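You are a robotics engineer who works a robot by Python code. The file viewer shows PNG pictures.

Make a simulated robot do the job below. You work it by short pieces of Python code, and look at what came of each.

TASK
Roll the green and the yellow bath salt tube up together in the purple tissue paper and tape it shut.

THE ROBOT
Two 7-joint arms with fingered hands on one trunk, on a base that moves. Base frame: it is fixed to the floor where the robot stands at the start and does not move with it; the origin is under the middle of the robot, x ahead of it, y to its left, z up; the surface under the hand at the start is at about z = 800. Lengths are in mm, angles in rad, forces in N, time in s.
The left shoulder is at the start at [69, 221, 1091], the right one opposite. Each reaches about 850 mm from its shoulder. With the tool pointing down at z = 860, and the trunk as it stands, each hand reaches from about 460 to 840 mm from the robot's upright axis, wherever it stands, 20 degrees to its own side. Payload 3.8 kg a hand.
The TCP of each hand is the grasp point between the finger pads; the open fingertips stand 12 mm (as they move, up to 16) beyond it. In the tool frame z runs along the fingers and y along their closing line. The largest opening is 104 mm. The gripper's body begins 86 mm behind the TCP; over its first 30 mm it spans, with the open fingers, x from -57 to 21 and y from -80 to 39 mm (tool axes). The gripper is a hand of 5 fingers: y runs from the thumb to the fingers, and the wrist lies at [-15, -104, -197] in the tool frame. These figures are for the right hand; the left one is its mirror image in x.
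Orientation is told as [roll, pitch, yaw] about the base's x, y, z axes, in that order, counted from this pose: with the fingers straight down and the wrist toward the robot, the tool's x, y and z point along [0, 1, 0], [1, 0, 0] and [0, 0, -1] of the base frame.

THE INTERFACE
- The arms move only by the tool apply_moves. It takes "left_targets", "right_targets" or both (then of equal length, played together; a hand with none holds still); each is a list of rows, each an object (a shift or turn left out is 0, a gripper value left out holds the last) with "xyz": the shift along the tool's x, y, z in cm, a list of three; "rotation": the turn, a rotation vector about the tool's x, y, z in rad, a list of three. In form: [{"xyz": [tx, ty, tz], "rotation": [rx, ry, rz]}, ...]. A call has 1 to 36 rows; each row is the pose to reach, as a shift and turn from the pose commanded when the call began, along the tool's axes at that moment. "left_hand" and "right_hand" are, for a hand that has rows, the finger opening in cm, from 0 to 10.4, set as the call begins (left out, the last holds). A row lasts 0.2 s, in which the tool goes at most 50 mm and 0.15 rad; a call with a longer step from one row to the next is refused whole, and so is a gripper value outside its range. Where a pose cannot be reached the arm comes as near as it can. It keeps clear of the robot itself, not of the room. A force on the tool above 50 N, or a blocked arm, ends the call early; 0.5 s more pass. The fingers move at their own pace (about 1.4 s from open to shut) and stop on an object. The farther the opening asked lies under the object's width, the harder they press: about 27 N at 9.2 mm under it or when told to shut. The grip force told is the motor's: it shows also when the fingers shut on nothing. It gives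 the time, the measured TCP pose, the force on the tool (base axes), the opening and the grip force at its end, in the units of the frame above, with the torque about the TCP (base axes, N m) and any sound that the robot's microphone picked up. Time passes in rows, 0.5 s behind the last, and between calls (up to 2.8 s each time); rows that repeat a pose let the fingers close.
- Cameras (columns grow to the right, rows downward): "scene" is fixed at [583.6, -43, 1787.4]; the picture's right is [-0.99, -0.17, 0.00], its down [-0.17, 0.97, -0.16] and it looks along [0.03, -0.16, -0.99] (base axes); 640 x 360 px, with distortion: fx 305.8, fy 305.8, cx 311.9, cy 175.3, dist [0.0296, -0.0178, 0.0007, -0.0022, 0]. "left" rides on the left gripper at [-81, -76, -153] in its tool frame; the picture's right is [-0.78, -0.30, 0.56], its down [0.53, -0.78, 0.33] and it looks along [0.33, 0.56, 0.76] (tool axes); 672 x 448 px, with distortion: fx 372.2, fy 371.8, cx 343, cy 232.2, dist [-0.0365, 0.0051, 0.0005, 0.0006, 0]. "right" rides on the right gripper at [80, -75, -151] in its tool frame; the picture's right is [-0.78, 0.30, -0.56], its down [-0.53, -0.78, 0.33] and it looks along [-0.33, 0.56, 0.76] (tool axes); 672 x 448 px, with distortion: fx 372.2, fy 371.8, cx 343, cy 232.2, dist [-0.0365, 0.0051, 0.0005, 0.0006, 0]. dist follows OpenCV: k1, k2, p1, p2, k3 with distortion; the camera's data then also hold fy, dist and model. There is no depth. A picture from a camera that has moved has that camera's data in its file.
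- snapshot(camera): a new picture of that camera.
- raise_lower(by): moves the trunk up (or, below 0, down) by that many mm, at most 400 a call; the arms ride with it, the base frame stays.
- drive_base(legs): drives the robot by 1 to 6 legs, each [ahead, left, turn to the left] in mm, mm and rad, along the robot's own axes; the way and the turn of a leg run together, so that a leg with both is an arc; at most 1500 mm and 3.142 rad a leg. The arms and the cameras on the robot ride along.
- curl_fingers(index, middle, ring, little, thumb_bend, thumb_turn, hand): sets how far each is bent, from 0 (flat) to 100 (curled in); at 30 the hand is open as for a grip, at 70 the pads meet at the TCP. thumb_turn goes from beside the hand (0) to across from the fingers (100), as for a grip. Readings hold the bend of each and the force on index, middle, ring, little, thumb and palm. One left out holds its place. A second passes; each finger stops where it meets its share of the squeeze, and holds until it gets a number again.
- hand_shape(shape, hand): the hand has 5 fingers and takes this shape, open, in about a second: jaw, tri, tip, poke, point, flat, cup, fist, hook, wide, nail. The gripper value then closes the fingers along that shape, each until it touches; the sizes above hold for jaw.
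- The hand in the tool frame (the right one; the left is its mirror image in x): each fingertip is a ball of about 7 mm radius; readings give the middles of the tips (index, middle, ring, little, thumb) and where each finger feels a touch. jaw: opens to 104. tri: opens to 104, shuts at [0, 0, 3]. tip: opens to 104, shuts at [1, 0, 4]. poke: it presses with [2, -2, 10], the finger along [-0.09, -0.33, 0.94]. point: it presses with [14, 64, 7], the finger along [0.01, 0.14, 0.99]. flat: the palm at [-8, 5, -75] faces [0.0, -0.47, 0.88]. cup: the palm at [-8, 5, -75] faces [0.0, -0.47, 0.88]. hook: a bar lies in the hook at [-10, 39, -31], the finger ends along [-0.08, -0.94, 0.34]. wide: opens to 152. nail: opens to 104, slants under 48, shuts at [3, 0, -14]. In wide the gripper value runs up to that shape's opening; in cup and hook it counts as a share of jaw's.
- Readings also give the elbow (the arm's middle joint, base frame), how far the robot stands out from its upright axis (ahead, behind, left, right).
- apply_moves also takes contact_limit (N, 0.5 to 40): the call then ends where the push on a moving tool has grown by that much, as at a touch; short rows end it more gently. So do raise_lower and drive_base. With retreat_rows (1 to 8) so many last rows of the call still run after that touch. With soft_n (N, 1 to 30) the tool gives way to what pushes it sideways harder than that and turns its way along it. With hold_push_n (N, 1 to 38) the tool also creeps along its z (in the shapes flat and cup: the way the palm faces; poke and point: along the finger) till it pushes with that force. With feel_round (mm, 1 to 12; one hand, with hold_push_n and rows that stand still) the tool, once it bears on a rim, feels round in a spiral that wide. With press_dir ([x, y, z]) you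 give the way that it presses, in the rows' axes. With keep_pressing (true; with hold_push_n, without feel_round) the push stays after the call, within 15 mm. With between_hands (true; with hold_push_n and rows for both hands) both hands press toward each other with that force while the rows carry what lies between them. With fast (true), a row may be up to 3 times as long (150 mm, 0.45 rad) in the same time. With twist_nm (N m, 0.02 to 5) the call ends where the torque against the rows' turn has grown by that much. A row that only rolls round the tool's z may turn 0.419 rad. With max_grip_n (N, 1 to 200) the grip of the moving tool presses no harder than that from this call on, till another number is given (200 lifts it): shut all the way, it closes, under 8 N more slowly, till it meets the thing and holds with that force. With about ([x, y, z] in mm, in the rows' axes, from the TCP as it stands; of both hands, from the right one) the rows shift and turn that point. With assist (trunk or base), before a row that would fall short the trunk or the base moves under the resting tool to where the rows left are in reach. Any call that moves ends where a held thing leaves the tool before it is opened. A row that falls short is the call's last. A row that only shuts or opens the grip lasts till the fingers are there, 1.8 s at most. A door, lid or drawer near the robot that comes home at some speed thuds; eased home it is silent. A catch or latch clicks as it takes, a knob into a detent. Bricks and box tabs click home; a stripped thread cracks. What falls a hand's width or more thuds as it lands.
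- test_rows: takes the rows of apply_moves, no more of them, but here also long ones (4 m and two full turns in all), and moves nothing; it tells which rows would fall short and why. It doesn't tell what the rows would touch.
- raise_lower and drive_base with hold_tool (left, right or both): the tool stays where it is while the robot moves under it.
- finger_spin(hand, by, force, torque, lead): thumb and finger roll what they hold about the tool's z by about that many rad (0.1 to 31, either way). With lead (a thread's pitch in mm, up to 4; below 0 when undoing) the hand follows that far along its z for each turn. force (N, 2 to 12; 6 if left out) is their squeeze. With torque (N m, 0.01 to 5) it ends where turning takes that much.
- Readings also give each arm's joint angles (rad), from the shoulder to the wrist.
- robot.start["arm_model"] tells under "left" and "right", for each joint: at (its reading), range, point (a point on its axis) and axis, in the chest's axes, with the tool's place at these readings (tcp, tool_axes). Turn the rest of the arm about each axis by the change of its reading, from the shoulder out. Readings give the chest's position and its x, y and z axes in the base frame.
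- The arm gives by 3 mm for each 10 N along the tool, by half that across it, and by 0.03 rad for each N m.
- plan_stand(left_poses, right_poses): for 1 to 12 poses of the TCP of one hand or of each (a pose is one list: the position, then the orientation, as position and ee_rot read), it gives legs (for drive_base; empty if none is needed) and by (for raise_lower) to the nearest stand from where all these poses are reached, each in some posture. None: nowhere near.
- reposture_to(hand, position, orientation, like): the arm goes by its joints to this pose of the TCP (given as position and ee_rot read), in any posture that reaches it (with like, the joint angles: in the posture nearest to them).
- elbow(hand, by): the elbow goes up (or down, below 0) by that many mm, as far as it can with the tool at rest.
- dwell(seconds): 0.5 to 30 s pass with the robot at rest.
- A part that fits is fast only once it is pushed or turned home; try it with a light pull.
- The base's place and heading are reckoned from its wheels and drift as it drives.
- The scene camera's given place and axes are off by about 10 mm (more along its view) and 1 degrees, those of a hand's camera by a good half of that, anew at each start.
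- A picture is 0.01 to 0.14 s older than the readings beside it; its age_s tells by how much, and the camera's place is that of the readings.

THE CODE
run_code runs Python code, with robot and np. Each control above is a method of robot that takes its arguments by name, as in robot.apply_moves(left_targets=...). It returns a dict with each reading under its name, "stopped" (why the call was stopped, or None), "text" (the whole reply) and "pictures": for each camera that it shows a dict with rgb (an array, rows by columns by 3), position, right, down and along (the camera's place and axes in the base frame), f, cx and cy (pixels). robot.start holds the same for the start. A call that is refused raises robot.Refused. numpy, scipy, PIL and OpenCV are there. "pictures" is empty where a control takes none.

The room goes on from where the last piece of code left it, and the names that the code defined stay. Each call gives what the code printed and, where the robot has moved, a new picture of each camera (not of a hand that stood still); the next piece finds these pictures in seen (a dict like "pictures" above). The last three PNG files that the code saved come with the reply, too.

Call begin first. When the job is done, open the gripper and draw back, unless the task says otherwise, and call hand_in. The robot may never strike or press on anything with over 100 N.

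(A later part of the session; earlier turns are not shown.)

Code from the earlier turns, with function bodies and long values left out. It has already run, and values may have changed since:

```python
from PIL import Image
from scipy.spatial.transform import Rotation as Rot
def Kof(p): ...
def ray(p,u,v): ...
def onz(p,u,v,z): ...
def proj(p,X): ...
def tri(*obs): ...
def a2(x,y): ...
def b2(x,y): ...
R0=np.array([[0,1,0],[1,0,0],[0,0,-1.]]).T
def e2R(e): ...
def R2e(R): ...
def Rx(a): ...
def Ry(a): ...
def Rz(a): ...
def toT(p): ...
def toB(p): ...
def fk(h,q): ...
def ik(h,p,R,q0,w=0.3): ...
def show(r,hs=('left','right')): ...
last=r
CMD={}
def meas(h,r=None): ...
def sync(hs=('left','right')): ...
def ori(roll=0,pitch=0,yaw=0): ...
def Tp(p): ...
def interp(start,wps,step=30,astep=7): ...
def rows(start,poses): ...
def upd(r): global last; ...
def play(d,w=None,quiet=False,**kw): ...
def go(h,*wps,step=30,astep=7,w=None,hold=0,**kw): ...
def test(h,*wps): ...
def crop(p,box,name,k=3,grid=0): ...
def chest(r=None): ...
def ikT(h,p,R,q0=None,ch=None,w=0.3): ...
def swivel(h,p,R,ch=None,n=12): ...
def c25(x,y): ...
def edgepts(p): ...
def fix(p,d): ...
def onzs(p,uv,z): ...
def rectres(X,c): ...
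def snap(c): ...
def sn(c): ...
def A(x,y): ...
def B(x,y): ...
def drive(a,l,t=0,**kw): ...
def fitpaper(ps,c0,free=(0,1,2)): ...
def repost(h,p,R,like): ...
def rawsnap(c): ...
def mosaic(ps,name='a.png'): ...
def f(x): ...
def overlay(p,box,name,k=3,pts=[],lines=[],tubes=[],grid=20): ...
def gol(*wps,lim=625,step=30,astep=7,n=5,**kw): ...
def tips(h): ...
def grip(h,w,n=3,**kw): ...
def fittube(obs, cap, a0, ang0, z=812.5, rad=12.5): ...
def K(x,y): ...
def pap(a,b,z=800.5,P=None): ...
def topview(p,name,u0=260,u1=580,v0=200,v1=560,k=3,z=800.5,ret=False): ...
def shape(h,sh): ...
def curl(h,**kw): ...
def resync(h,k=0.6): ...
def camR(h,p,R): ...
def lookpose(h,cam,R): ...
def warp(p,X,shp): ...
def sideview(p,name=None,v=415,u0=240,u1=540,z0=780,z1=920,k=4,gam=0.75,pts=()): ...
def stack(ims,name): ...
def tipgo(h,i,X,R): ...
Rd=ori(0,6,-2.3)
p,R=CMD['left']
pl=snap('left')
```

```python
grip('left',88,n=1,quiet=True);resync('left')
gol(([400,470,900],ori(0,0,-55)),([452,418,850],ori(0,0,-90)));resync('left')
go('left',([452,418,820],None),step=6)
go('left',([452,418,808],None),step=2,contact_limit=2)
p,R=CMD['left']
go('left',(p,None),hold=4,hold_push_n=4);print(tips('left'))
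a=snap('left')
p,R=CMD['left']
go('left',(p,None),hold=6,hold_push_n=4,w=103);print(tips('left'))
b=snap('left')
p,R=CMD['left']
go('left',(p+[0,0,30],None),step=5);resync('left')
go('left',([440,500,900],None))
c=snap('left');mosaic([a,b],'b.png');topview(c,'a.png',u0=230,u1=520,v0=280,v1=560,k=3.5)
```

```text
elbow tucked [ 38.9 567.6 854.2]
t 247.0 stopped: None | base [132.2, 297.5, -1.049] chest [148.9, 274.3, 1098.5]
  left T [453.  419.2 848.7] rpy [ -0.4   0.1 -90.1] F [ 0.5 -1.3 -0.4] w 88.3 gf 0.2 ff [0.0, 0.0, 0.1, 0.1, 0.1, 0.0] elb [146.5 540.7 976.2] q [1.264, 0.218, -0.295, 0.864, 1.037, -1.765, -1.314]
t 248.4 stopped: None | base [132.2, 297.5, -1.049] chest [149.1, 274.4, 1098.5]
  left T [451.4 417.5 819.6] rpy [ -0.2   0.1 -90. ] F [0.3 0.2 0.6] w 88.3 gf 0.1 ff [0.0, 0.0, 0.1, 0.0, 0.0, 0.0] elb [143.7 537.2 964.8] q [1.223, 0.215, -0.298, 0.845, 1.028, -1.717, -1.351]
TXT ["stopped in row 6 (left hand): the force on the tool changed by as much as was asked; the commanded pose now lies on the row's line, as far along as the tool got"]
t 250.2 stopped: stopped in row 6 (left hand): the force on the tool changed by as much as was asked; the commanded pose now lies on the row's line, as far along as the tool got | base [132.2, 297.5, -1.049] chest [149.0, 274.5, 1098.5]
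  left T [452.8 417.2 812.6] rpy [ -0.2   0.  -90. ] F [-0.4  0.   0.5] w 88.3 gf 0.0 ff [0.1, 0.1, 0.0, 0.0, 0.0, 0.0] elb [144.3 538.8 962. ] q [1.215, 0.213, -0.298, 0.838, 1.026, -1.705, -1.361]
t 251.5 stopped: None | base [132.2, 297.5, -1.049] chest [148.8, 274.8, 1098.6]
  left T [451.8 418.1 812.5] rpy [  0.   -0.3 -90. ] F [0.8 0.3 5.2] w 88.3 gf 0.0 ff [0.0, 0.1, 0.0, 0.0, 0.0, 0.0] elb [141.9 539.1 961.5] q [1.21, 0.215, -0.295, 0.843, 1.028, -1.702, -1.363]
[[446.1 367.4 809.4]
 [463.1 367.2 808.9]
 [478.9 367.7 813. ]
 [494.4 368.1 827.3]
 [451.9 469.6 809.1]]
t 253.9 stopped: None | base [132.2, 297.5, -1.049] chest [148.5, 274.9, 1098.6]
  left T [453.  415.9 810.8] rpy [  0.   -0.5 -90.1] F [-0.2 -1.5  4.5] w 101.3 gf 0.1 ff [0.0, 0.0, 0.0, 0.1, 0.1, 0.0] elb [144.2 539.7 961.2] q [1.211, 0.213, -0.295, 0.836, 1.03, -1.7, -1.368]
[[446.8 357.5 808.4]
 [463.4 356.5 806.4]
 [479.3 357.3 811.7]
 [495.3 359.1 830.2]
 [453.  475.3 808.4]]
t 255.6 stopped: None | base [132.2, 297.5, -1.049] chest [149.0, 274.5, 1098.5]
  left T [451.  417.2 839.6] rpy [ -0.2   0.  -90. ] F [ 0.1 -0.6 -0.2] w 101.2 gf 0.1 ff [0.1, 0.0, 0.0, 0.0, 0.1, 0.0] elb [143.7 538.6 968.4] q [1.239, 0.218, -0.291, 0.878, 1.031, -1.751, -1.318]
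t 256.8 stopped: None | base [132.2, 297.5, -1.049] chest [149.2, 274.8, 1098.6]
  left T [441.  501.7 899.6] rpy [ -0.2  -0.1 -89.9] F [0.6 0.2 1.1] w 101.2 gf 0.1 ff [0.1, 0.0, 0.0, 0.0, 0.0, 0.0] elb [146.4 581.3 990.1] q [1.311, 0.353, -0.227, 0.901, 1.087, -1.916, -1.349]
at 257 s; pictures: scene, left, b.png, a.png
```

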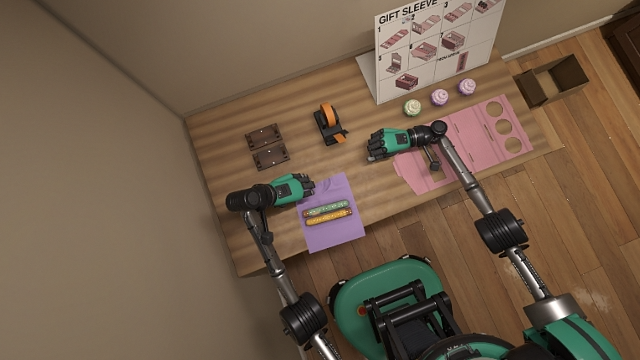

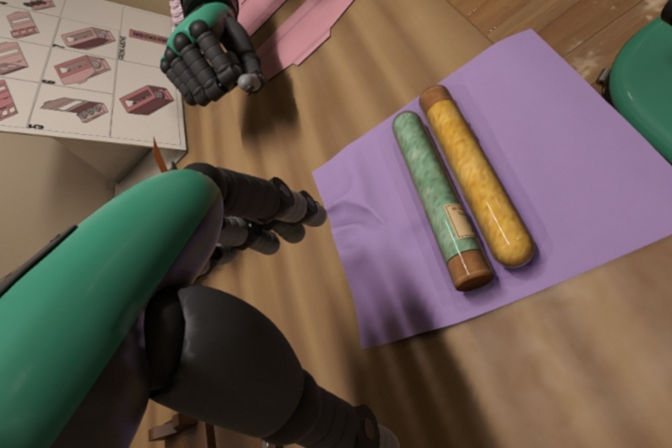

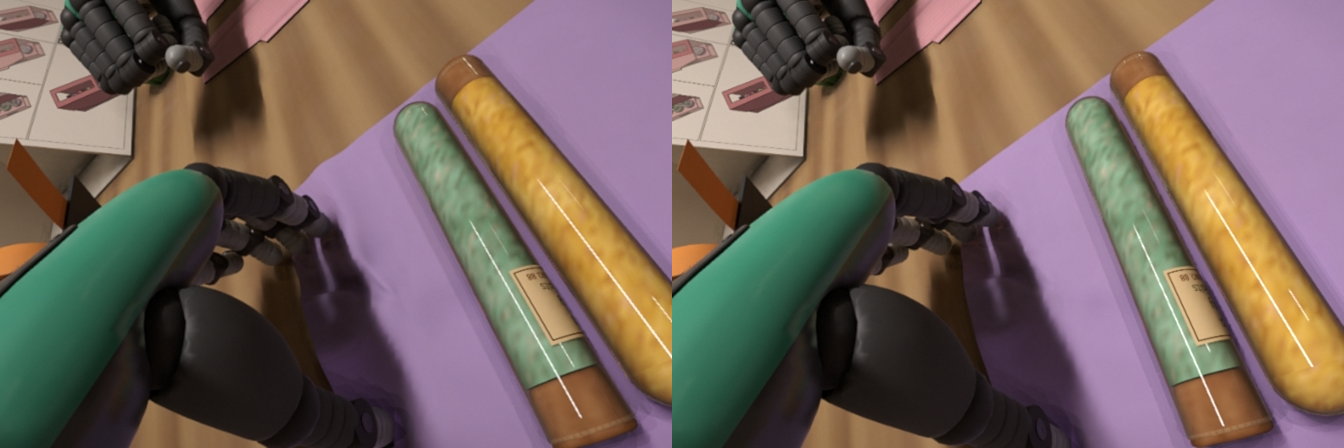

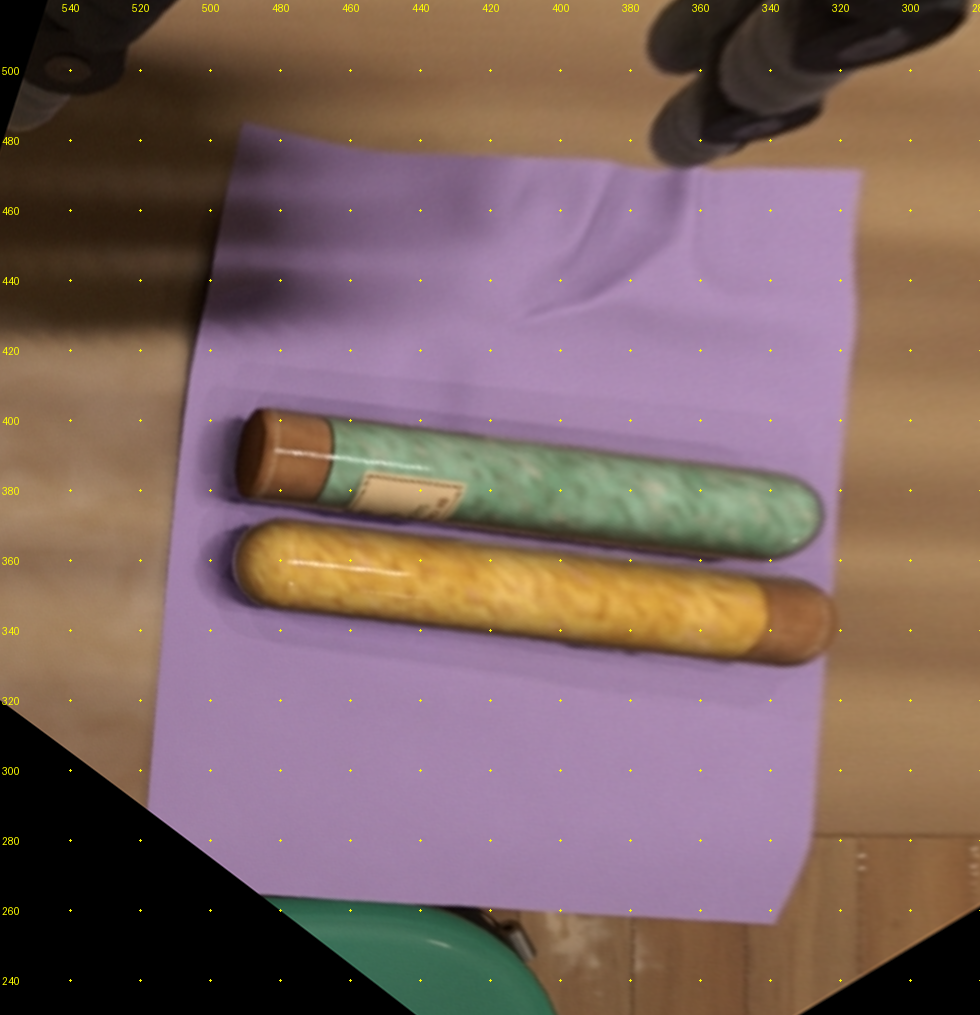

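```python
grip('left',70,n=1,quiet=True)
gol(([360,470,900],ori(0,0,-45)),([290,430,870],ori(0,6,-5)));resync('left')
Rd=ori(0,6,-5)
go('left',tipgo('left',1,[316,444,818],Rd),step=12);resync('left')
go('left',tipgo('left',1,[316,444,803],Rd),step=2,contact_limit=2)
p,R=CMD['left']
go('left',(p,None),hold=3,hold_push_n=3)
p,R=CMD['left'];X=tips('left')[1]
go('left',tipgo('left',1,X+[-11,0,0],ori(0,6,0)),step=2,astep=1,hold_push_n=3)
p,R=CMD['left']
go('left',(p+[0,0,40],None),step=10);resync('left')
gol(([300,490,930],ori(0,0,-25)))
pl=snap('left');topview(pl,'a.png',u0=230,u1=520,v0=280,v1=560,k=3.5);print(pl['position'])
```

```text
elbow tucked [ 85.4 548.5 890.7]
t 263.0 stopped: None | base [132.2, 297.5, -1.049] chest [149.1, 274.5, 1098.4]
  left T [289.4 430.6 868.4] rpy [-0.   6.1 -4.9] F [0.1 0.2 0.3] w 70.3 gf 0.1 ff [0.0, 0.1, 0.0, 0.0, 0.0, 0.0] elb [  9.9 565.4 837.2] q [0.571, 0.3, -0.23, 2.234, 0.305, -1.96, 0.346]
t 264.2 stopped: None | base [132.2, 297.5, -1.049] chest [149.0, 274.5, 1098.4]
  left T [275.7 436.8 824.7] rpy [ 0.1  6.2 -5. ] F [ 0.4 -0.   0.1] w 70.3 gf 0.0 ff [0.0, 0.0, 0.0, 0.0, 0.1, 0.1] elb [-32.1 582.  825.1] q [0.405, 0.34, -0.215, 2.272, 0.284, -1.833, 0.337]
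TXT ["stopped in row 7 (left hand): the force on the tool changed by as much as was asked; the commanded pose now lies on the row's line, as far along as the tool got"]
t 266.0 stopped: stopped in row 7 (left hand): the force on the tool changed by as much as was asked; the commanded pose now lies on the row's line, as far along as the tool got | base [132.2, 297.5, -1.049] chest [149.1, 274.4, 1098.3]
  left T [275.1 436.5 817. ] rpy [ 0.   5.8 -5. ] F [-0.5 -0.3  0.2] w 70.2 gf 0.0 ff [0.1, 0.0, 0.1, 0.0, 0.0, 0.1] elb [-38.1 579.1 823.6] q [0.382, 0.346, -0.216, 2.269, 0.276, -1.803, 0.337]
t 267.0 stopped: None | base [132.2, 297.5, -1.049] chest [148.8, 274.7, 1098.4]
  left T [274.4 437.8 817.8] rpy [ 0.2  5.7 -5. ] F [-0.3 -0.1  3.3] w 69.9 gf 0.0 ff [0.0, 0.1, 0.0, 0.1, 0.0, 0.0] elb [-42.1 580.4 824.1] q [0.377, 0.346, -0.218, 2.271, 0.272, -1.796, 0.337]
t 268.7 stopped: None | base [132.2, 297.6, -1.049] chest [148.9, 274.5, 1098.4]
  left T [264.  433.4 817.4] rpy [-0.1  6.  -0.2] F [ 1.  -0.9  1.4] w 70.4 gf 0.0 ff [0.1, 0.0, 0.0, 0.0, 0.0, 0.0] elb [-42.2 574.5 818.7] q [0.361, 0.326, -0.241, 2.304, 0.206, -1.838, 0.417]
t 269.9 stopped: None | base [132.2, 297.5, -1.049] chest [148.9, 274.4, 1098.4]
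  left T [264.8 432.7 855.5] rpy [-0.2  6.3 -0.2] F [-1.2  0.7  0.1] w 70.3 gf 0.0 ff [0.0, 0.0, 0.0, 0.1, 0.1, 0.1] elb [-12.8 569.1 825.7] q [0.469, 0.305, -0.23, 2.327, 0.237, -1.972, 0.415]
t 271.1 stopped: None | base [132.2, 297.5, -1.049] chest [149.2, 274.9, 1098.7]
  left T [300.4 490.3 929.8] rpy [  0.2  -0.1 -25.1] F [-0.7 -0.3 -0.4] w 70.3 gf 0.0 ff [0.0, 0.0, 0.1, 0.1, 0.1, 0.1] elb [ 19.5 636.6 878.5] q [0.639, 0.538, 0.003, 2.204, 0.817, -1.855, 0.056]
[ 204.   444.2 1074.3]
at 271 s; pictures: scene, left, a.png
```

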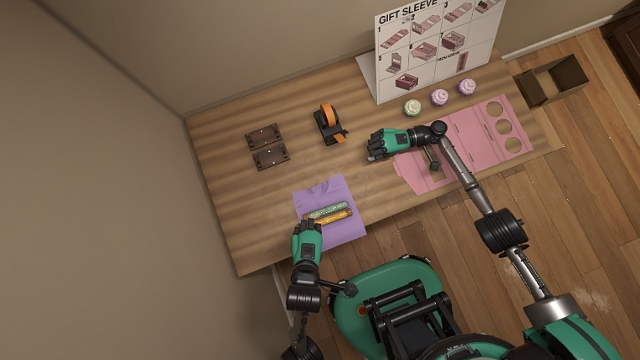

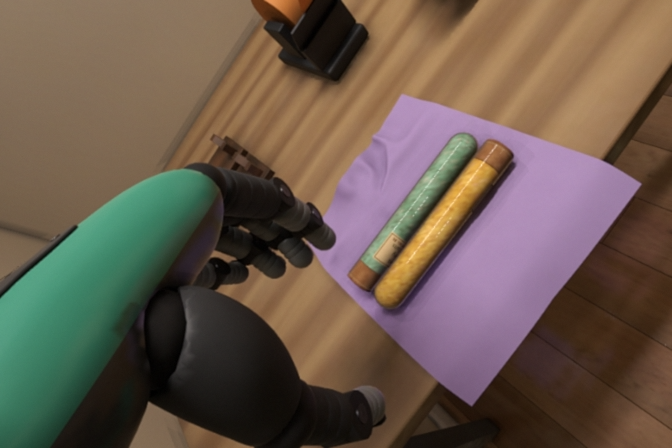

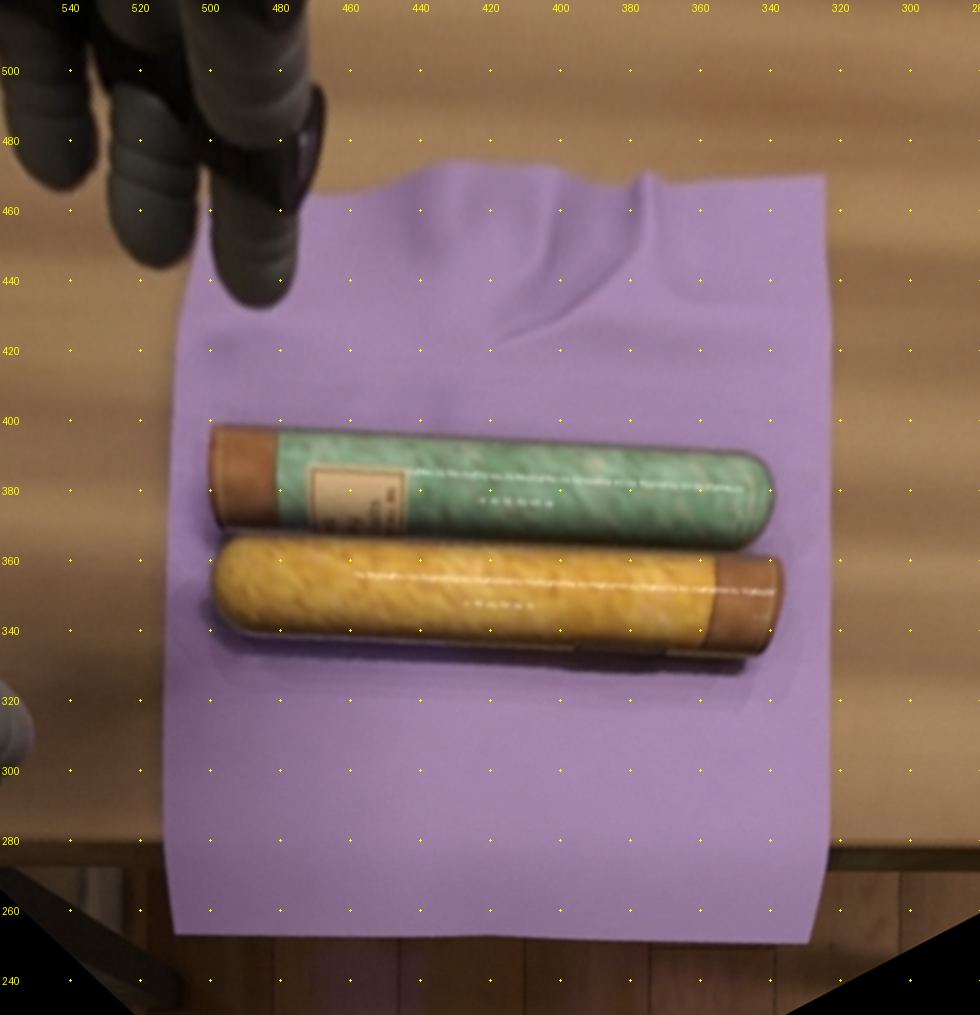

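```python
gol(([357,412,860],ori(0,0,-1)));resync('left')
go('left',([357,412,817],None),step=6,contact_limit=3)
go('left',([349,412,817],ori(0,0,-1)),step=3)
for w in (60,54,50):
    grip('left',w,n=2,quiet=True,max_grip_n=4);print(w,last['left_gripper_width'],last['left_finger forces'])
print(tips('left'))
grip('left',60,n=2,quiet=True)
go('left',([349,412,860],None),step=8);resync('left')
gol(([300,490,930],ori(0,0,-25)))
pl=snap('left');topview(pl,'a.png',u0=230,u1=520,v0=280,v1=560,k=3.5,z=813);print(pl['position'])
```

```text
elbow tucked [ 33.8 575.7 853. ]
t 273.3 stopped: None | base [132.2, 297.5, -1.049] chest [148.9, 274.4, 1098.7]
  left T [357.  412.2 858.7] rpy [ 0.2 -0.1 -0.9] F [ 0.7  0.2 -0.2] w 70.3 gf 0.0 ff [0.0, 0.0, 0.1, 0.1, 0.0, 0.1] elb [ 29.4 549.3 843.9] q [0.644, 0.243, -0.302, 2.046, 0.169, -1.765, 0.379]
t 275.4 stopped: None | base [132.2, 297.5, -1.049] chest [149.0, 274.5, 1098.6]
  left T [356.  412.5 817.4] rpy [ 0.1 -0.2 -1.3] F [-0.2 -0.8 -0.7] w 70.3 gf 0.1 ff [0.1, 0.0, 0.0, 0.0, 0.0, 0.1] elb [  7.4 553.1 830.2] q [0.55, 0.26, -0.312, 2.023, 0.145, -1.646, 0.384]
t 276.3 stopped: None | base [132.2, 297.5, -1.049] chest [149.0, 274.6, 1098.6]
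  left T [348. 413. 817.] rpy [ 0.1 -0.2 -1.3] F [ 0.3 -0.2  0.9] w 70.4 gf 0.0 ff [0.0, 0.2, 0.0, 0.0, 0.0, 0.0] elb [  1.6 554.4 831.3] q [0.529, 0.265, -0.311, 2.054, 0.143, -1.655, 0.389]
60 59.3 [0.0, 0.0, 0.0, 0.1, 0.1, 0.0]
54 53.6 [0.0, 0.0, 0.1, 0.0, 0.1, 0.0]
50 49.5 [0.0, 0.0, 0.0, 0.1, 0.2, 0.1]
[[380.  406.2 812.9]
 [380.5 423.1 812.7]
 [381.9 438.5 817.7]
 [384.  455.3 829.3]
 [315.1 413.7 814.2]]
t 281.7 stopped: None | base [132.2, 297.5, -1.049] chest [149.0, 274.5, 1098.7]
  left T [348.3 412.5 859.8] rpy [ 0.1 -0.3 -1.3] F [-1.1 -0.4 -0.1] w 59.7 gf 0.1 ff [0.0, 0.0, 0.1, 0.1, 0.1, 0.0] elb [ 26.6 551.8 842.3] q [0.623, 0.248, -0.297, 2.079, 0.168, -1.773, 0.379]
t 283.0 stopped: None | base [132.2, 297.6, -1.049] chest [149.1, 274.7, 1098.5]
  left T [299.8 491.6 931.6] rpy [  0.    0.1 -24.9] F [-0.6  0.4  0.8] w 60.1 gf 0.0 ff [0.1, 0.1, 0.0, 0.1, 0.0, 0.0] elb [ 22.  633.1 873. ] q [0.648, 0.513, 0.01, 2.199, 0.801, -1.876, 0.051]
[ 205.4  443.2 1075.6]
at 283 s; pictures: scene, left, a.png
```

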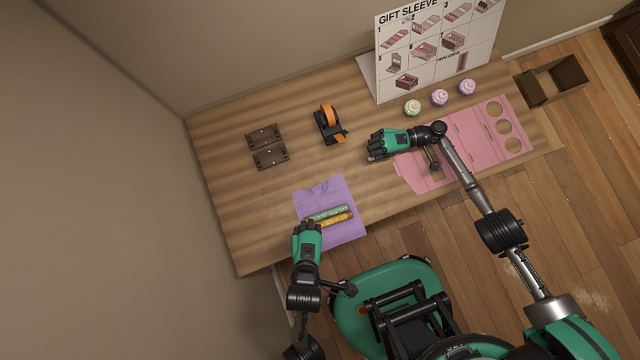

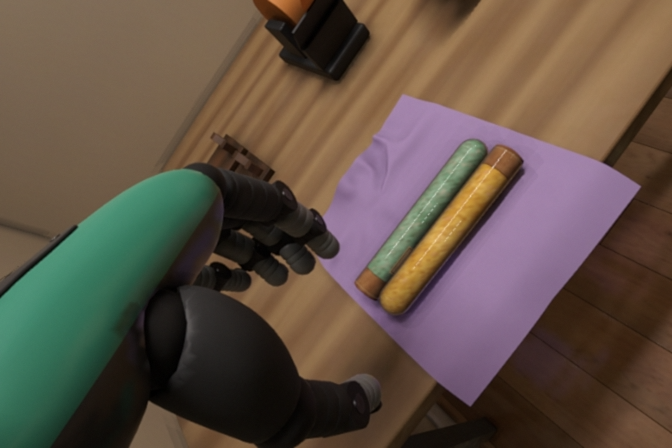

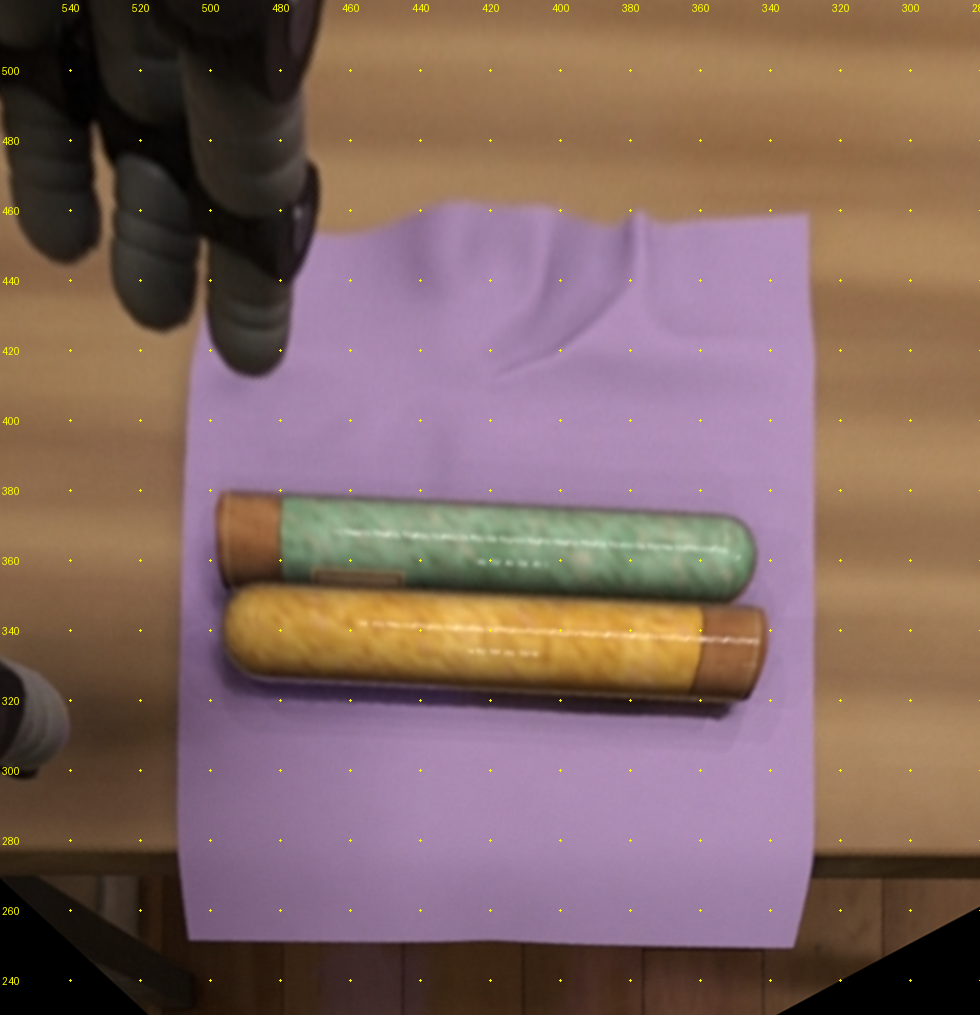

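```python
gol(([349.5,417,860],ori(0,0,-3)));resync('left')
go('left',([349.5,417,816],None),step=6,contact_limit=3)
grip('left',42,n=5,max_grip_n=4);print(last['left_touch'])
go('left',([349.5,417,819],None),([349,417,819],ori(0,0,-0.5)),([349,417,816],None),step=1.5,astep=1)
print(last['left_touch'],last['left_gripper_width'])
grip('left',58,n=2,quiet=True)
go('left',([349,417,860],None),step=8);resync('left')
gol(([300,490,930],ori(0,0,-25)))
pl=snap('left');topview(pl,'a.png',u0=230,u1=520,v0=280,v1=560,k=3.5,z=813);print(pl['position'])
```

```text
elbow tucked [ 27.9 592.4 861.3]
t 285.2 stopped: None | base [132.2, 297.5, -1.049] chest [148.9, 274.1, 1098.4]
  left T [350.9 417.3 860.9] rpy [-0.1  0.5 -2.5] F [-0.3 -0.3  0.2] w 60.1 gf 0.1 ff [0.1, 0.0, 0.0, 0.0, 0.0, 0.0] elb [ 33.1 572.7 854.2] q [0.654, 0.326, -0.319, 2.068, 0.267, -1.763, 0.415]
t 287.3 stopped: None | base [132.2, 297.5, -1.049] chest [149.0, 274.5, 1098.4]
  left T [349.1 417.2 815.9] rpy [-0.1  0.4 -2.7] F [-0.1 -0.1 -0.1] w 60.1 gf 0.0 ff [0.1, 0.0, 0.1, 0.1, 0.0, 0.0] elb [  5.5 577.1 838.3] q [0.553, 0.344, -0.335, 2.046, 0.232, -1.635, 0.419]
t 289.9 stopped: None | base [132.2, 297.5, -1.049] chest [149.0, 274.4, 1098.4]
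  left T [349.2 417.  816. ] rpy [-0.2  0.4 -2.7] F [ 0.2 -0.4 -0.2] w 45.9 gf 3.9 ff [1.9, 0.8, 1.1, 0.0, 3.7, 0.0] elb [  5.5 577.1 838.3] q [0.552, 0.344, -0.335, 2.046, 0.232, -1.635, 0.419]
[[-5.4, 23.7, 3.8], [11.6, 24.5, 4.1], [26.5, 22.5, 0.5], None, [0.2, -26.6, 1.9]]
t 291.8 stopped: None | base [132.2, 297.5, -1.049] chest [149.1, 274.4, 1098.4]
  left T [348.8 417.8 815.7] rpy [ 0.2 -0.1 -0.6] F [-0.8 -0.1 -0.1] w 45.9 gf 4.1 ff [1.8, 0.8, 1.3, 0.0, 3.9, 0.0] elb [  5.5 575.6 838.8] q [0.546, 0.339, -0.344, 2.056, 0.194, -1.642, 0.452]
[[-6.2, 23.9, 3.5], [10.9, 24.0, 3.8], [27.3, 23.3, -0.3], None, [0.8, -26.0, 2.7]] 45.9
t 294.6 stopped: None | base [132.2, 297.5, -1.049] chest [149.0, 274.4, 1098.4]
  left T [348.1 418.5 860.5] rpy [ 0.2 -0.2 -0.6] F [-0.1  0.2 -0.3] w 57.6 gf 0.1 ff [0.0, 0.0, 0.1, 0.1, 0.0, 0.1] elb [ 29.7 573.2 850.2] q [0.642, 0.319, -0.326, 2.082, 0.225, -1.766, 0.44]
t 295.9 stopped: None | base [132.2, 297.6, -1.049] chest [149.1, 274.7, 1098.5]
  left T [300.8 490.7 931.1] rpy [  0.2  -0.1 -25.4] F [0.2 1.3 0.5] w 57.6 gf 0.1 ff [0.1, 0.1, 0.0, 0.0, 0.1, 0.1] elb [ 13.8 651.4 885.2] q [0.644, 0.599, -0.023, 2.201, 0.866, -1.812, 0.094]
[ 203.8  444.  1075.1]
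at 296 s; pictures: scene, a.png
```

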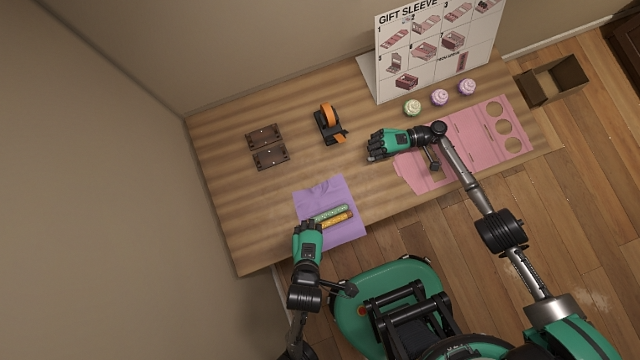

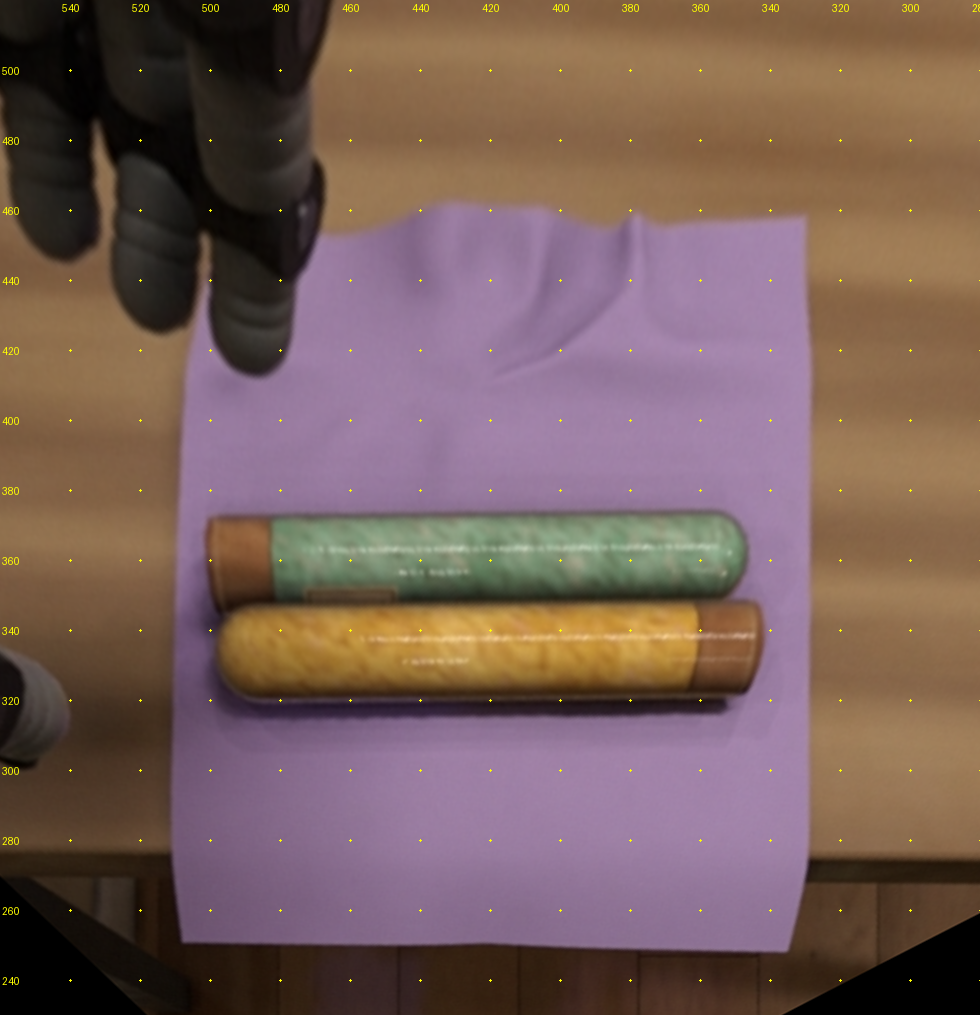

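```python
r=upd(robot.elbow(hand='left',by=-50));show(r,['left'])
go('right',([440,220,900],ori(0,-40,70)),([350,250,900],ori(0,-30,40)));resync('right')
for h in ('left','right'):
    shape(h,'tip');grip(h,30,n=4,quiet=True);print(last[h+'_fingertips'])
def RH(h,th,roll=30,yaw=0): return Rz(yaw)@Ry(th)@Rx(-roll if h=='left' else roll)@R0
for h,v in (('left',473),('right',363)):
    q=None
    for th,u,z in ((-55,262,795),(-40,275,830),(-10,310,870),(15,350,865),(30,372,848)):
        q,e,pts=ikT(h,[u,v,z],RH(h,th),q);print(h,th,np.round(q,2).tolist(),round(e,1),'elb',pts[3],'wr',pts[5],'cam',camR(h,np.array([u,v,z]),RH(h,th)))
```

```text
t 296.9 stopped: None | base [132.2, 297.5, -1.049] chest [149.1, 274.7, 1098.6]
  left T [301.  490.4 928.8] rpy [  0.    0.1 -25.1] F [ 0.3 -0.2  0.8] w 57.6 gf 0.2 ff [0.0, 0.1, 0.0, 0.0, 0.1, 0.1] elb [ 26.9 600.5 860.3] q [0.648, 0.384, 0.059, 2.197, 0.698, -1.948, -0.047]
t 299.4 stopped: None | base [132.2, 297.6, -1.049] chest [149.1, 274.6, 1098.1]
  right T [348.6 249.7 900.6] rpy [  0.1 -30.   40. ] F [-0.3  0.1  0.3] w 95.7 gf 0.1 ff [0.0, 0.1, 0.0, 0.1, 0.1, 0.0] elb [  22.  -127.6  904.9] q [0.78, 0.693, -0.714, 2.143, 0.635, -0.857, 0.346]
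left tip [30.0, 92.0, 93.0, 93.0, 33.0, 98.0] [[0.2, 57.7, 3.3], [9.0, -3.0, -45.6], [25.3, -7.1, -51.9], [36.2, -9.0, -56.7], [0.2, -58.9, 1.9]]
[[0.3, 22.5, 4.3], [8.8, -4.0, -47.0], [25.1, -7.2, -55.4], [36.6, -8.7, -61.8], [-0.5, -23.0, 3.2]]
right tip [32.0, 94.0, 97.0, 98.0, 33.0, 96.0] [[0.5, 54.3, 4.1], [-9.2, -4.2, -48.7], [-25.2, -8.9, -58.8], [-36.6, -9.3, -63.7], [2.3, -57.1, 2.6]]
[[-0.1, 22.0, 4.6], [-9.6, -4.0, -47.7], [-24.8, -7.0, -54.6], [-37.1, -8.0, -61.8], [-0.4, -23.1, 3.4]]
left -55 [-0.34, -0.06, 0.33, 2.13, 1.81, -0.72, -1.36] 0.0 elb [-243.9  482.5  825.7] wr [ 68.3 584.6 803. ] cam [ 79.1 479.2 831.5]
left -40 [-0.26, 0.02, 0.34, 2.32, 1.18, -0.78, -0.55] 0.0 elb [-221.9  506.8  816.6] wr [ 90.  584.7 887.9] cam [107.8 479.2 912.6]
left -10 [0.24, 0.23, 0.26, 2.26, 0.75, -1.46, 0.24] 0.0 elb [-78.5 562.2 808.3] wr [ 178.8  584.7 1012.7] cam [ 206.5  479.2 1025.2]
left 15 [0.64, 0.31, 0.09, 1.85, 0.74, -1.82, 0.46] 0.0 elb [ 28.4 580.1 851.6] wr [ 291.4  584.7 1049.8] cam [ 321.8  479.2 1049.4]
left 30 [0.85, 0.3, 0.0, 1.52, 0.73, -1.93, 0.49] 0.0 elb [ 74.5 573.4 883.8] wr [ 363.2  584.7 1041.7] cam [ 392.4  479.2 1033.4]
right -55 [0.13, 0.29, -0.92, 1.94, -1.5, -0.53, 1.85] 0.0 elb [-126.7  -13.9  803.2] wr [ 68.3 251.3 803.1] cam [ 79.1 356.8 831.5]
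right -40 [0.33, 0.33, -0.97, 2.12, -0.7, -0.8, 1.34] 0.0 elb [-71.2 -25.  810.4] wr [ 90.  251.3 888. ] cam [107.8 356.8 912.6]
right -10 [0.64, 0.14, -0.78, 2.06, 0.1, -1.35, 1.05] 0.0 elb [ 20.1  24.5 834.5] wr [ 178.8  251.3 1012.7] cam [ 206.5  356.8 1025.2]
right 15 [0.87, -0.03, -0.59, 1.66, 0.43, -1.61, 0.99] 0.0 elb [ 77.2  71.5 876.1] wr [ 291.4  251.3 1049.8] cam [ 321.8  356.8 1049.4]
right 30 [1.02, -0.12, -0.5, 1.31, 0.56, -1.68, 0.95] 0.0 elb [105.4  94.1 910.7] wr [ 363.3  251.3 1041.7] cam [ 392.4  356.8 1033.4]
at 306 s; pictures: scene, right, left
```

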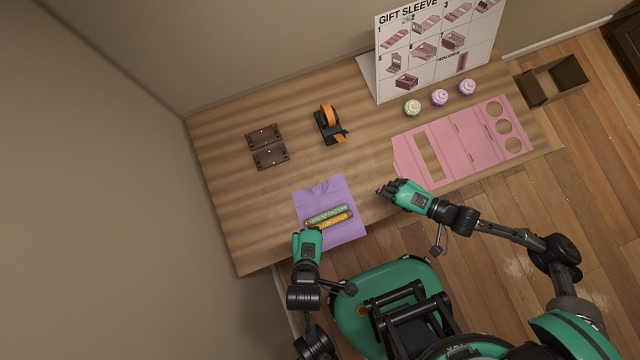

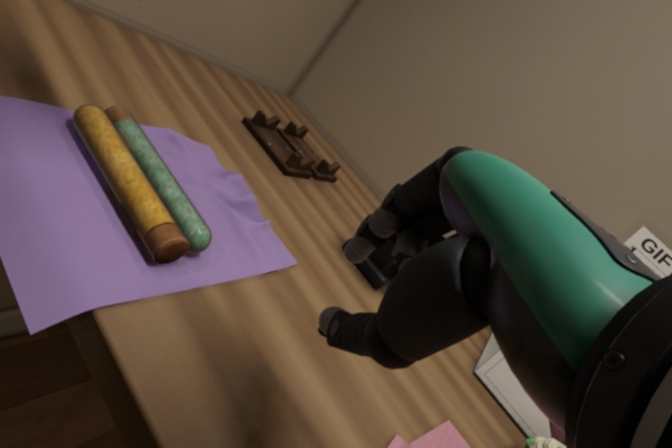

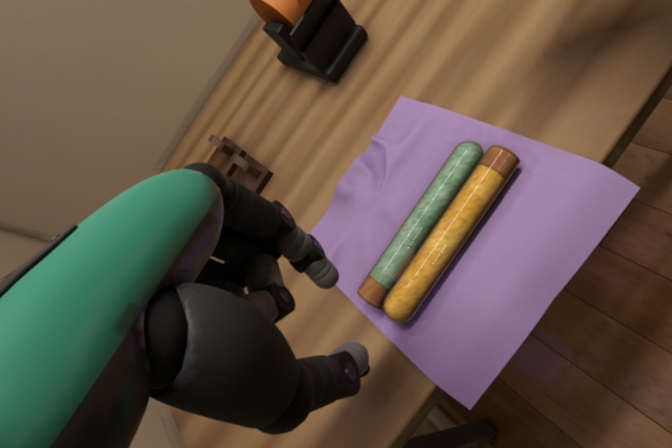

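```python
drive(-60,0)
pl=snap('left');topview(pl,'a.png',u0=230,u1=520,v0=280,v1=560,k=3.5,z=800.5);print(pl['position'])
def test2(d):
    n=max(len(v) for v in d.values());d={h:list(v)+[v[-1]]*(n-len(v)) for h,v in d.items()}
    r=robot.test_rows(**{h+'_targets':rows(CMD[h],v) for h,v in d.items()});print(r['text'])
VV={'left':473,'right':363}
def both(wps,step=30,astep=7):
    # wps: list of dicts hand->(p,R); rows are played in step
    out={h:[] for h in wps[0]};cur={h:CMD[h] for h in out}
    for w in wps:
        n=max(len(interp(cur[h],[w[h]],step,astep)) for h in out)
        for h in out:
            p0,Ra=cur[h];p,Rb=w[h];p=np.array(p,float);rv=Rot.from_matrix(Rb@Ra.T).as_rotvec()
            out[h]+=[(p0+(p-p0)*i/n,Rot.from_rotvec(rv*i/n).as_matrix()@Ra) for i in range(1,n+1)];cur[h]=(p,Rb)
    return out
def sym(u,z,th,dv=0): return {h:([u,VV[h]+(dv if h=='left' else -dv),z],RH(h,th)) for h in VV}
test2(both([sym(230,880,-30,10),sym(240,802,-55),sym(277,802,-55),sym(275,830,-45),sym(310,870,-10),sym(350,865,15),sym(372,848,30)],50,12))
```

```text
t 307.4 stopped: None | base [104.7, 348.4, -1.037] chest [119.1, 324.8, 1099.3]
  left T [242.3 492.1 929.3] rpy [ -0.1   0.  -25.2] F [ 0.3 -0.4  0.5] w 30.6 gf 0.1 ff [0.0, 0.0, 0.0, 0.0, 0.0, 0.1] elb [-31.9 597.1 858.2] q [0.649, 0.384, 0.059, 2.199, 0.698, -1.948, -0.045]
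  right T [289.7 250.8 900. ] rpy [  0.3 -30.   40.3] F [ 1.   0.1 -0.3] w 29.6 gf 0.0 ff [0.1, 0.1, 0.1, 0.0, 0.0, 0.0] elb [ -36.4 -122.5  902.1] q [0.78, 0.693, -0.714, 2.143, 0.639, -0.857, 0.342]
[574.0, 363.0, 398.0, 467.0] [-244.7  269.2    0. ] -0.41572335506636193
[ 146.7  445.1 1072.5]
every row is in reach
left fingertips at the last pose, as now bent (base frame): [[603.0, -91.0, 835.0], [630.0, -72.0, 882.0], [644.0, -60.0, 883.0], [655.0, -52.0, 884.0], [584.0, -58.0, 858.0]]
right fingertips at the last pose, as now bent (base frame): [[512.0, -146.0, 835.0], [483.0, -160.0, 882.0], [466.0, -167.0, 883.0], [453.0, -173.0, 883.0], [492.0, -113.0, 858.0]]
at 307 s; pictures: scene, right, left, a.png
```

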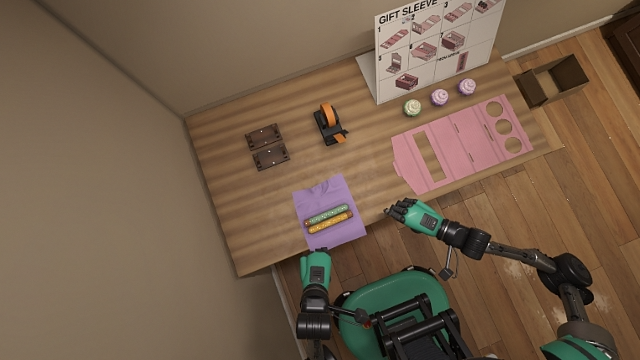

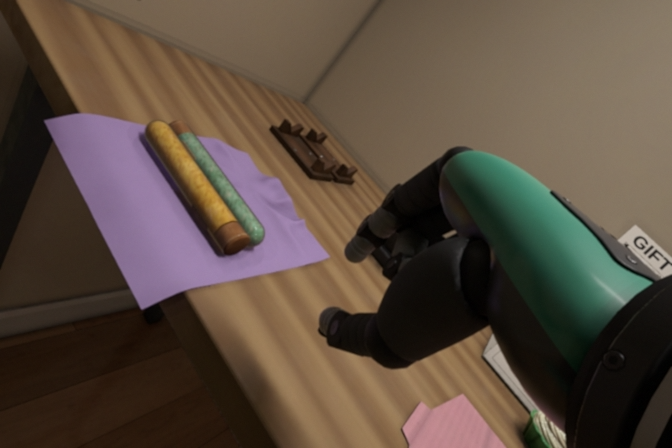

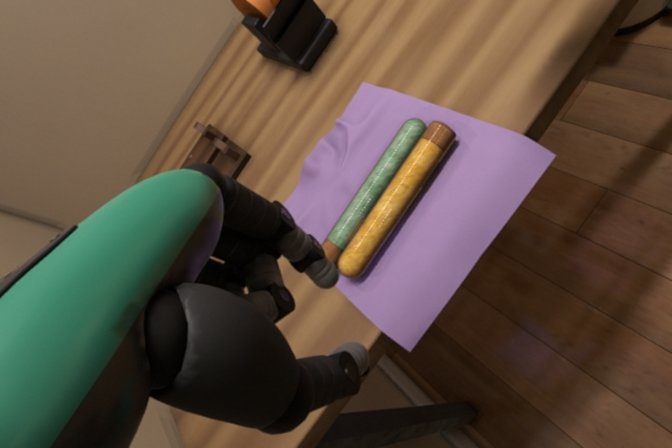

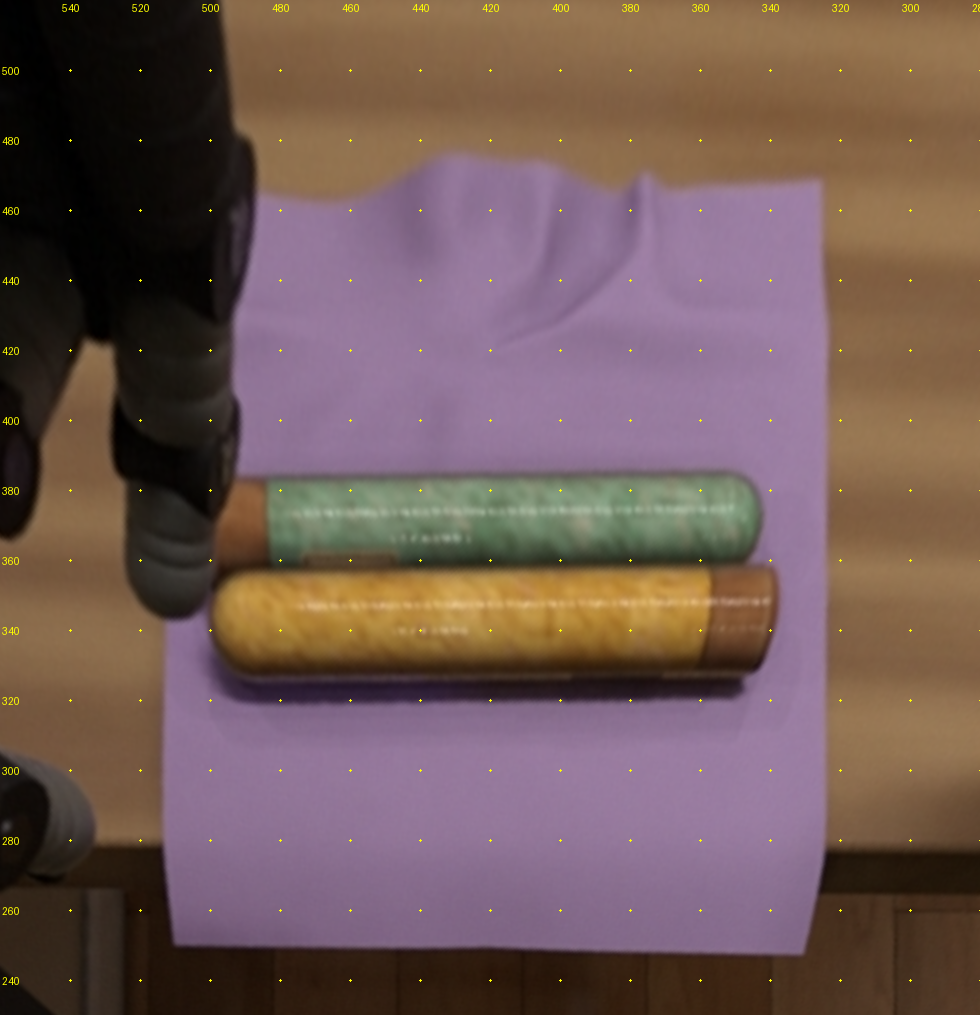

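```python
r=play(both([sym(220,880,-30,10)]),{'left':40,'right':40})
for h in VV: resync(h)
if toT(last['left_elbow'])[1]>640: show(upd(robot.elbow(hand='left',by=-40)),['left'])
r=play(both([sym(225,830,-45,3)]))
if toT(last['left_elbow'])[1]>640: show(upd(robot.elbow(hand='left',by=-40)),['left'])
r=play(both([sym(235,800,-55)]))
for h in VV: resync(h);print(h,tips(h))
```

```text
t 309.2 stopped: None | base [104.7, 348.4, -1.037] chest [117.9, 324.5, 1099.1]
  left T [220.4 480.8 882. ] rpy [-29.9 -30.1   0. ] F [-0.2 -0.3  0.6] w 39.8 gf 0.1 ff [0.0, 0.0, 0.0, 0.0, 0.1, 0.1] elb [-237.5  548.3  809. ] q [-0.105, 0.159, 0.375, 2.428, 0.939, -1.042, -0.066]
  right T [220.  352.2 880.7] rpy [ 29.9 -29.9  -0.1] F [ 1.1  0.1 -0.1] w 39.0 gf 0.0 ff [0.0, 0.0, 0.1, 0.0, 0.0, 0.1] elb [-117.8    7.8  804.9] q [0.361, 0.206, -0.829, 2.246, -0.311, -1.054, 0.995]
t 310.2 stopped: None | base [104.8, 348.4, -1.037] chest [117.9, 324.5, 1098.6]
  left T [224.5 475.1 830.8] rpy [-29.9 -45.2  -0.2] F [-0.4  0.1  0.5] w 39.8 gf 0.1 ff [0.0, 0.1, 0.0, 0.1, 0.0, 0.1] elb [-293.5  573.7  832.2] q [-0.321, 0.25, 0.258, 2.26, 1.405, -0.506, -0.667]
  right T [225.  359.5 830.2] rpy [ 29.9 -44.9  -0.1] F [-0.1  0.2 -0.7] w 39.0 gf 0.0 ff [0.1, 0.1, 0.0, 0.0, 0.1, 0.0] elb [-172.6    5.1  799.7] q [0.168, 0.223, -0.838, 2.077, -0.812, -0.597, 1.237]
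t 311.1 stopped: None | base [104.8, 348.4, -1.037] chest [117.7, 324.1, 1099.1]
  left T [234.6 472.3 799.7] rpy [-30.1 -55.3   0.1] F [0.3 0.7 0.1] w 39.8 gf 0.1 ff [0.0, 0.0, 0.1, 0.0, 0.1, 0.0] elb [-283.6  533.2  825.6] q [-0.276, 0.12, 0.241, 2.066, 1.908, -0.555, -1.36]
  right T [236.1 361.8 799.3] rpy [ 30.2 -55.3  -0.4] F [-1.1  0.1  0.5] w 39.0 gf 0.0 ff [0.0, 0.0, 0.0, 0.0, 0.0, 0.1] elb [-184.4    8.6  801.1] q [0.129, 0.199, -0.815, 1.881, -1.491, -0.415, 1.815]
left [[252.7 470.  819.9]
 [202.4 503.5 817.1]
 [201.3 521.8 813.9]
 [200.6 534.9 812.6]
 [220.3 470.5 775.9]]
right [[255.  363.7 819.9]
 [203.6 329.7 816.7]
 [203.2 313.1 813.3]
 [202.5 298.9 812.5]
 [221.  363.8 774.2]]
at 311 s; pictures: scene, right, left
```

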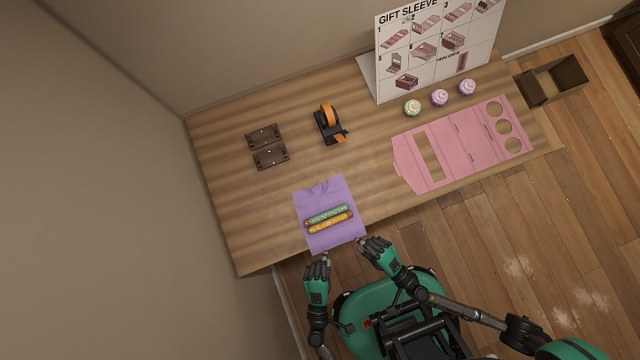

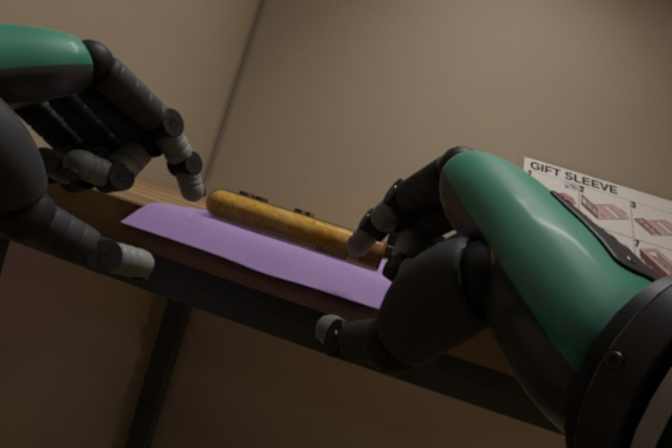

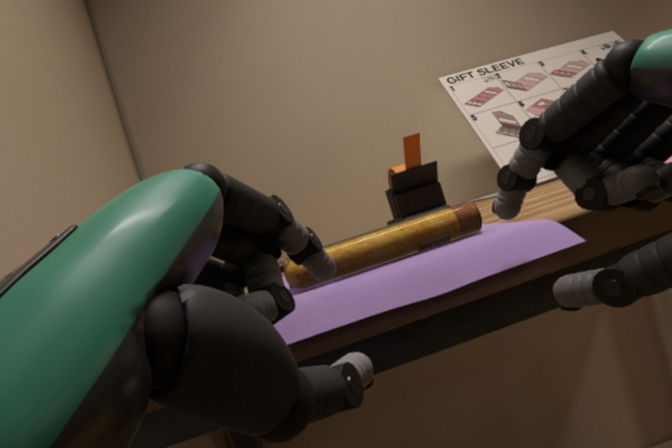

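```python
def onv(p,u,v,V):
    o,d=ray(p,u,v);return o+d*(V-o[1])/d[1]
def onu(p,u,v,U):
    o,d=ray(p,u,v);return o+d*(U-o[0])/d[0]
a,b=sn('left'),sn('right')
print(onv(a,585.5,240,323.7),onv(b,120.5,221,513.5),onu(a,420,302,254.5),onu(b,265,275,254.5))
print(onu(a,620,225,278),onu(b,85,192,278))
def thumbs(u,z,th=-55,i=4): return {h:tipgo(h,i,[u,VV[h]+(-2 if h=='left' else 2),z],RH(h,th)) for h in VV}
r=play(both([thumbs(240,774),thumbs(262,777)],step=4),contact_limit=2)
for h in VV: print(h,tips(h)[[0,4]])
a,b=snap('left'),snap('right')
def duo(name='a.png',k=2,bl=(230,150,672,420),br=(0,120,442,390)):
    a,b=snap('left'),snap('right')
    ims=[Image.fromarray((255*(p['rgb']/255.)**0.75).astype('u1')).crop(bx).resize((int((bx[2]-bx[0])*k),int((bx[3]-bx[1])*k)),Image.BICUBIC) for p,bx in ((a,bl),(b,br))]
    stack(ims,name);return a,b
duo(k=2.4);
```

```text
[254.7 323.7 787.4] [257.3 513.5 787.5] [254.5 427.3 786.4] [254.5 411.3 785.7]
[278.  278.9 782.5] [278.  560.8 794.6]
t 313.7 stopped: None | base [104.7, 348.4, -1.037] chest [118.0, 324.2, 1099.0]
  left T [276.  473.3 800.3] rpy [-30.  -55.1  -0.2] F [ 0.1 -0.4  0.8] w 39.8 gf 0.0 ff [0.0, 0.0, 0.0, 0.0, 0.1, 0.0] elb [-249.1  571.2  820.4] q [-0.154, 0.265, 0.147, 1.965, 1.981, -0.433, -1.356]
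  right T [276.2 364.2 802.2] rpy [ 29.3 -55.    0.7] F [ 0.3 -0.1  0.1] w 39.0 gf 0.2 ff [0.0, 0.0, 0.0, 0.1, 0.0, 0.0] elb [-131.     3.2  802.6] q [0.309, 0.225, -0.862, 1.787, -1.344, -0.454, 1.808]
left [[294.1 470.8 820.5]
 [261.6 471.5 776.5]]
right [[295.3 366.4 822.6]
 [261.  365.9 777.2]]
at 314 s; pictures: scene, right, left, a.png
```

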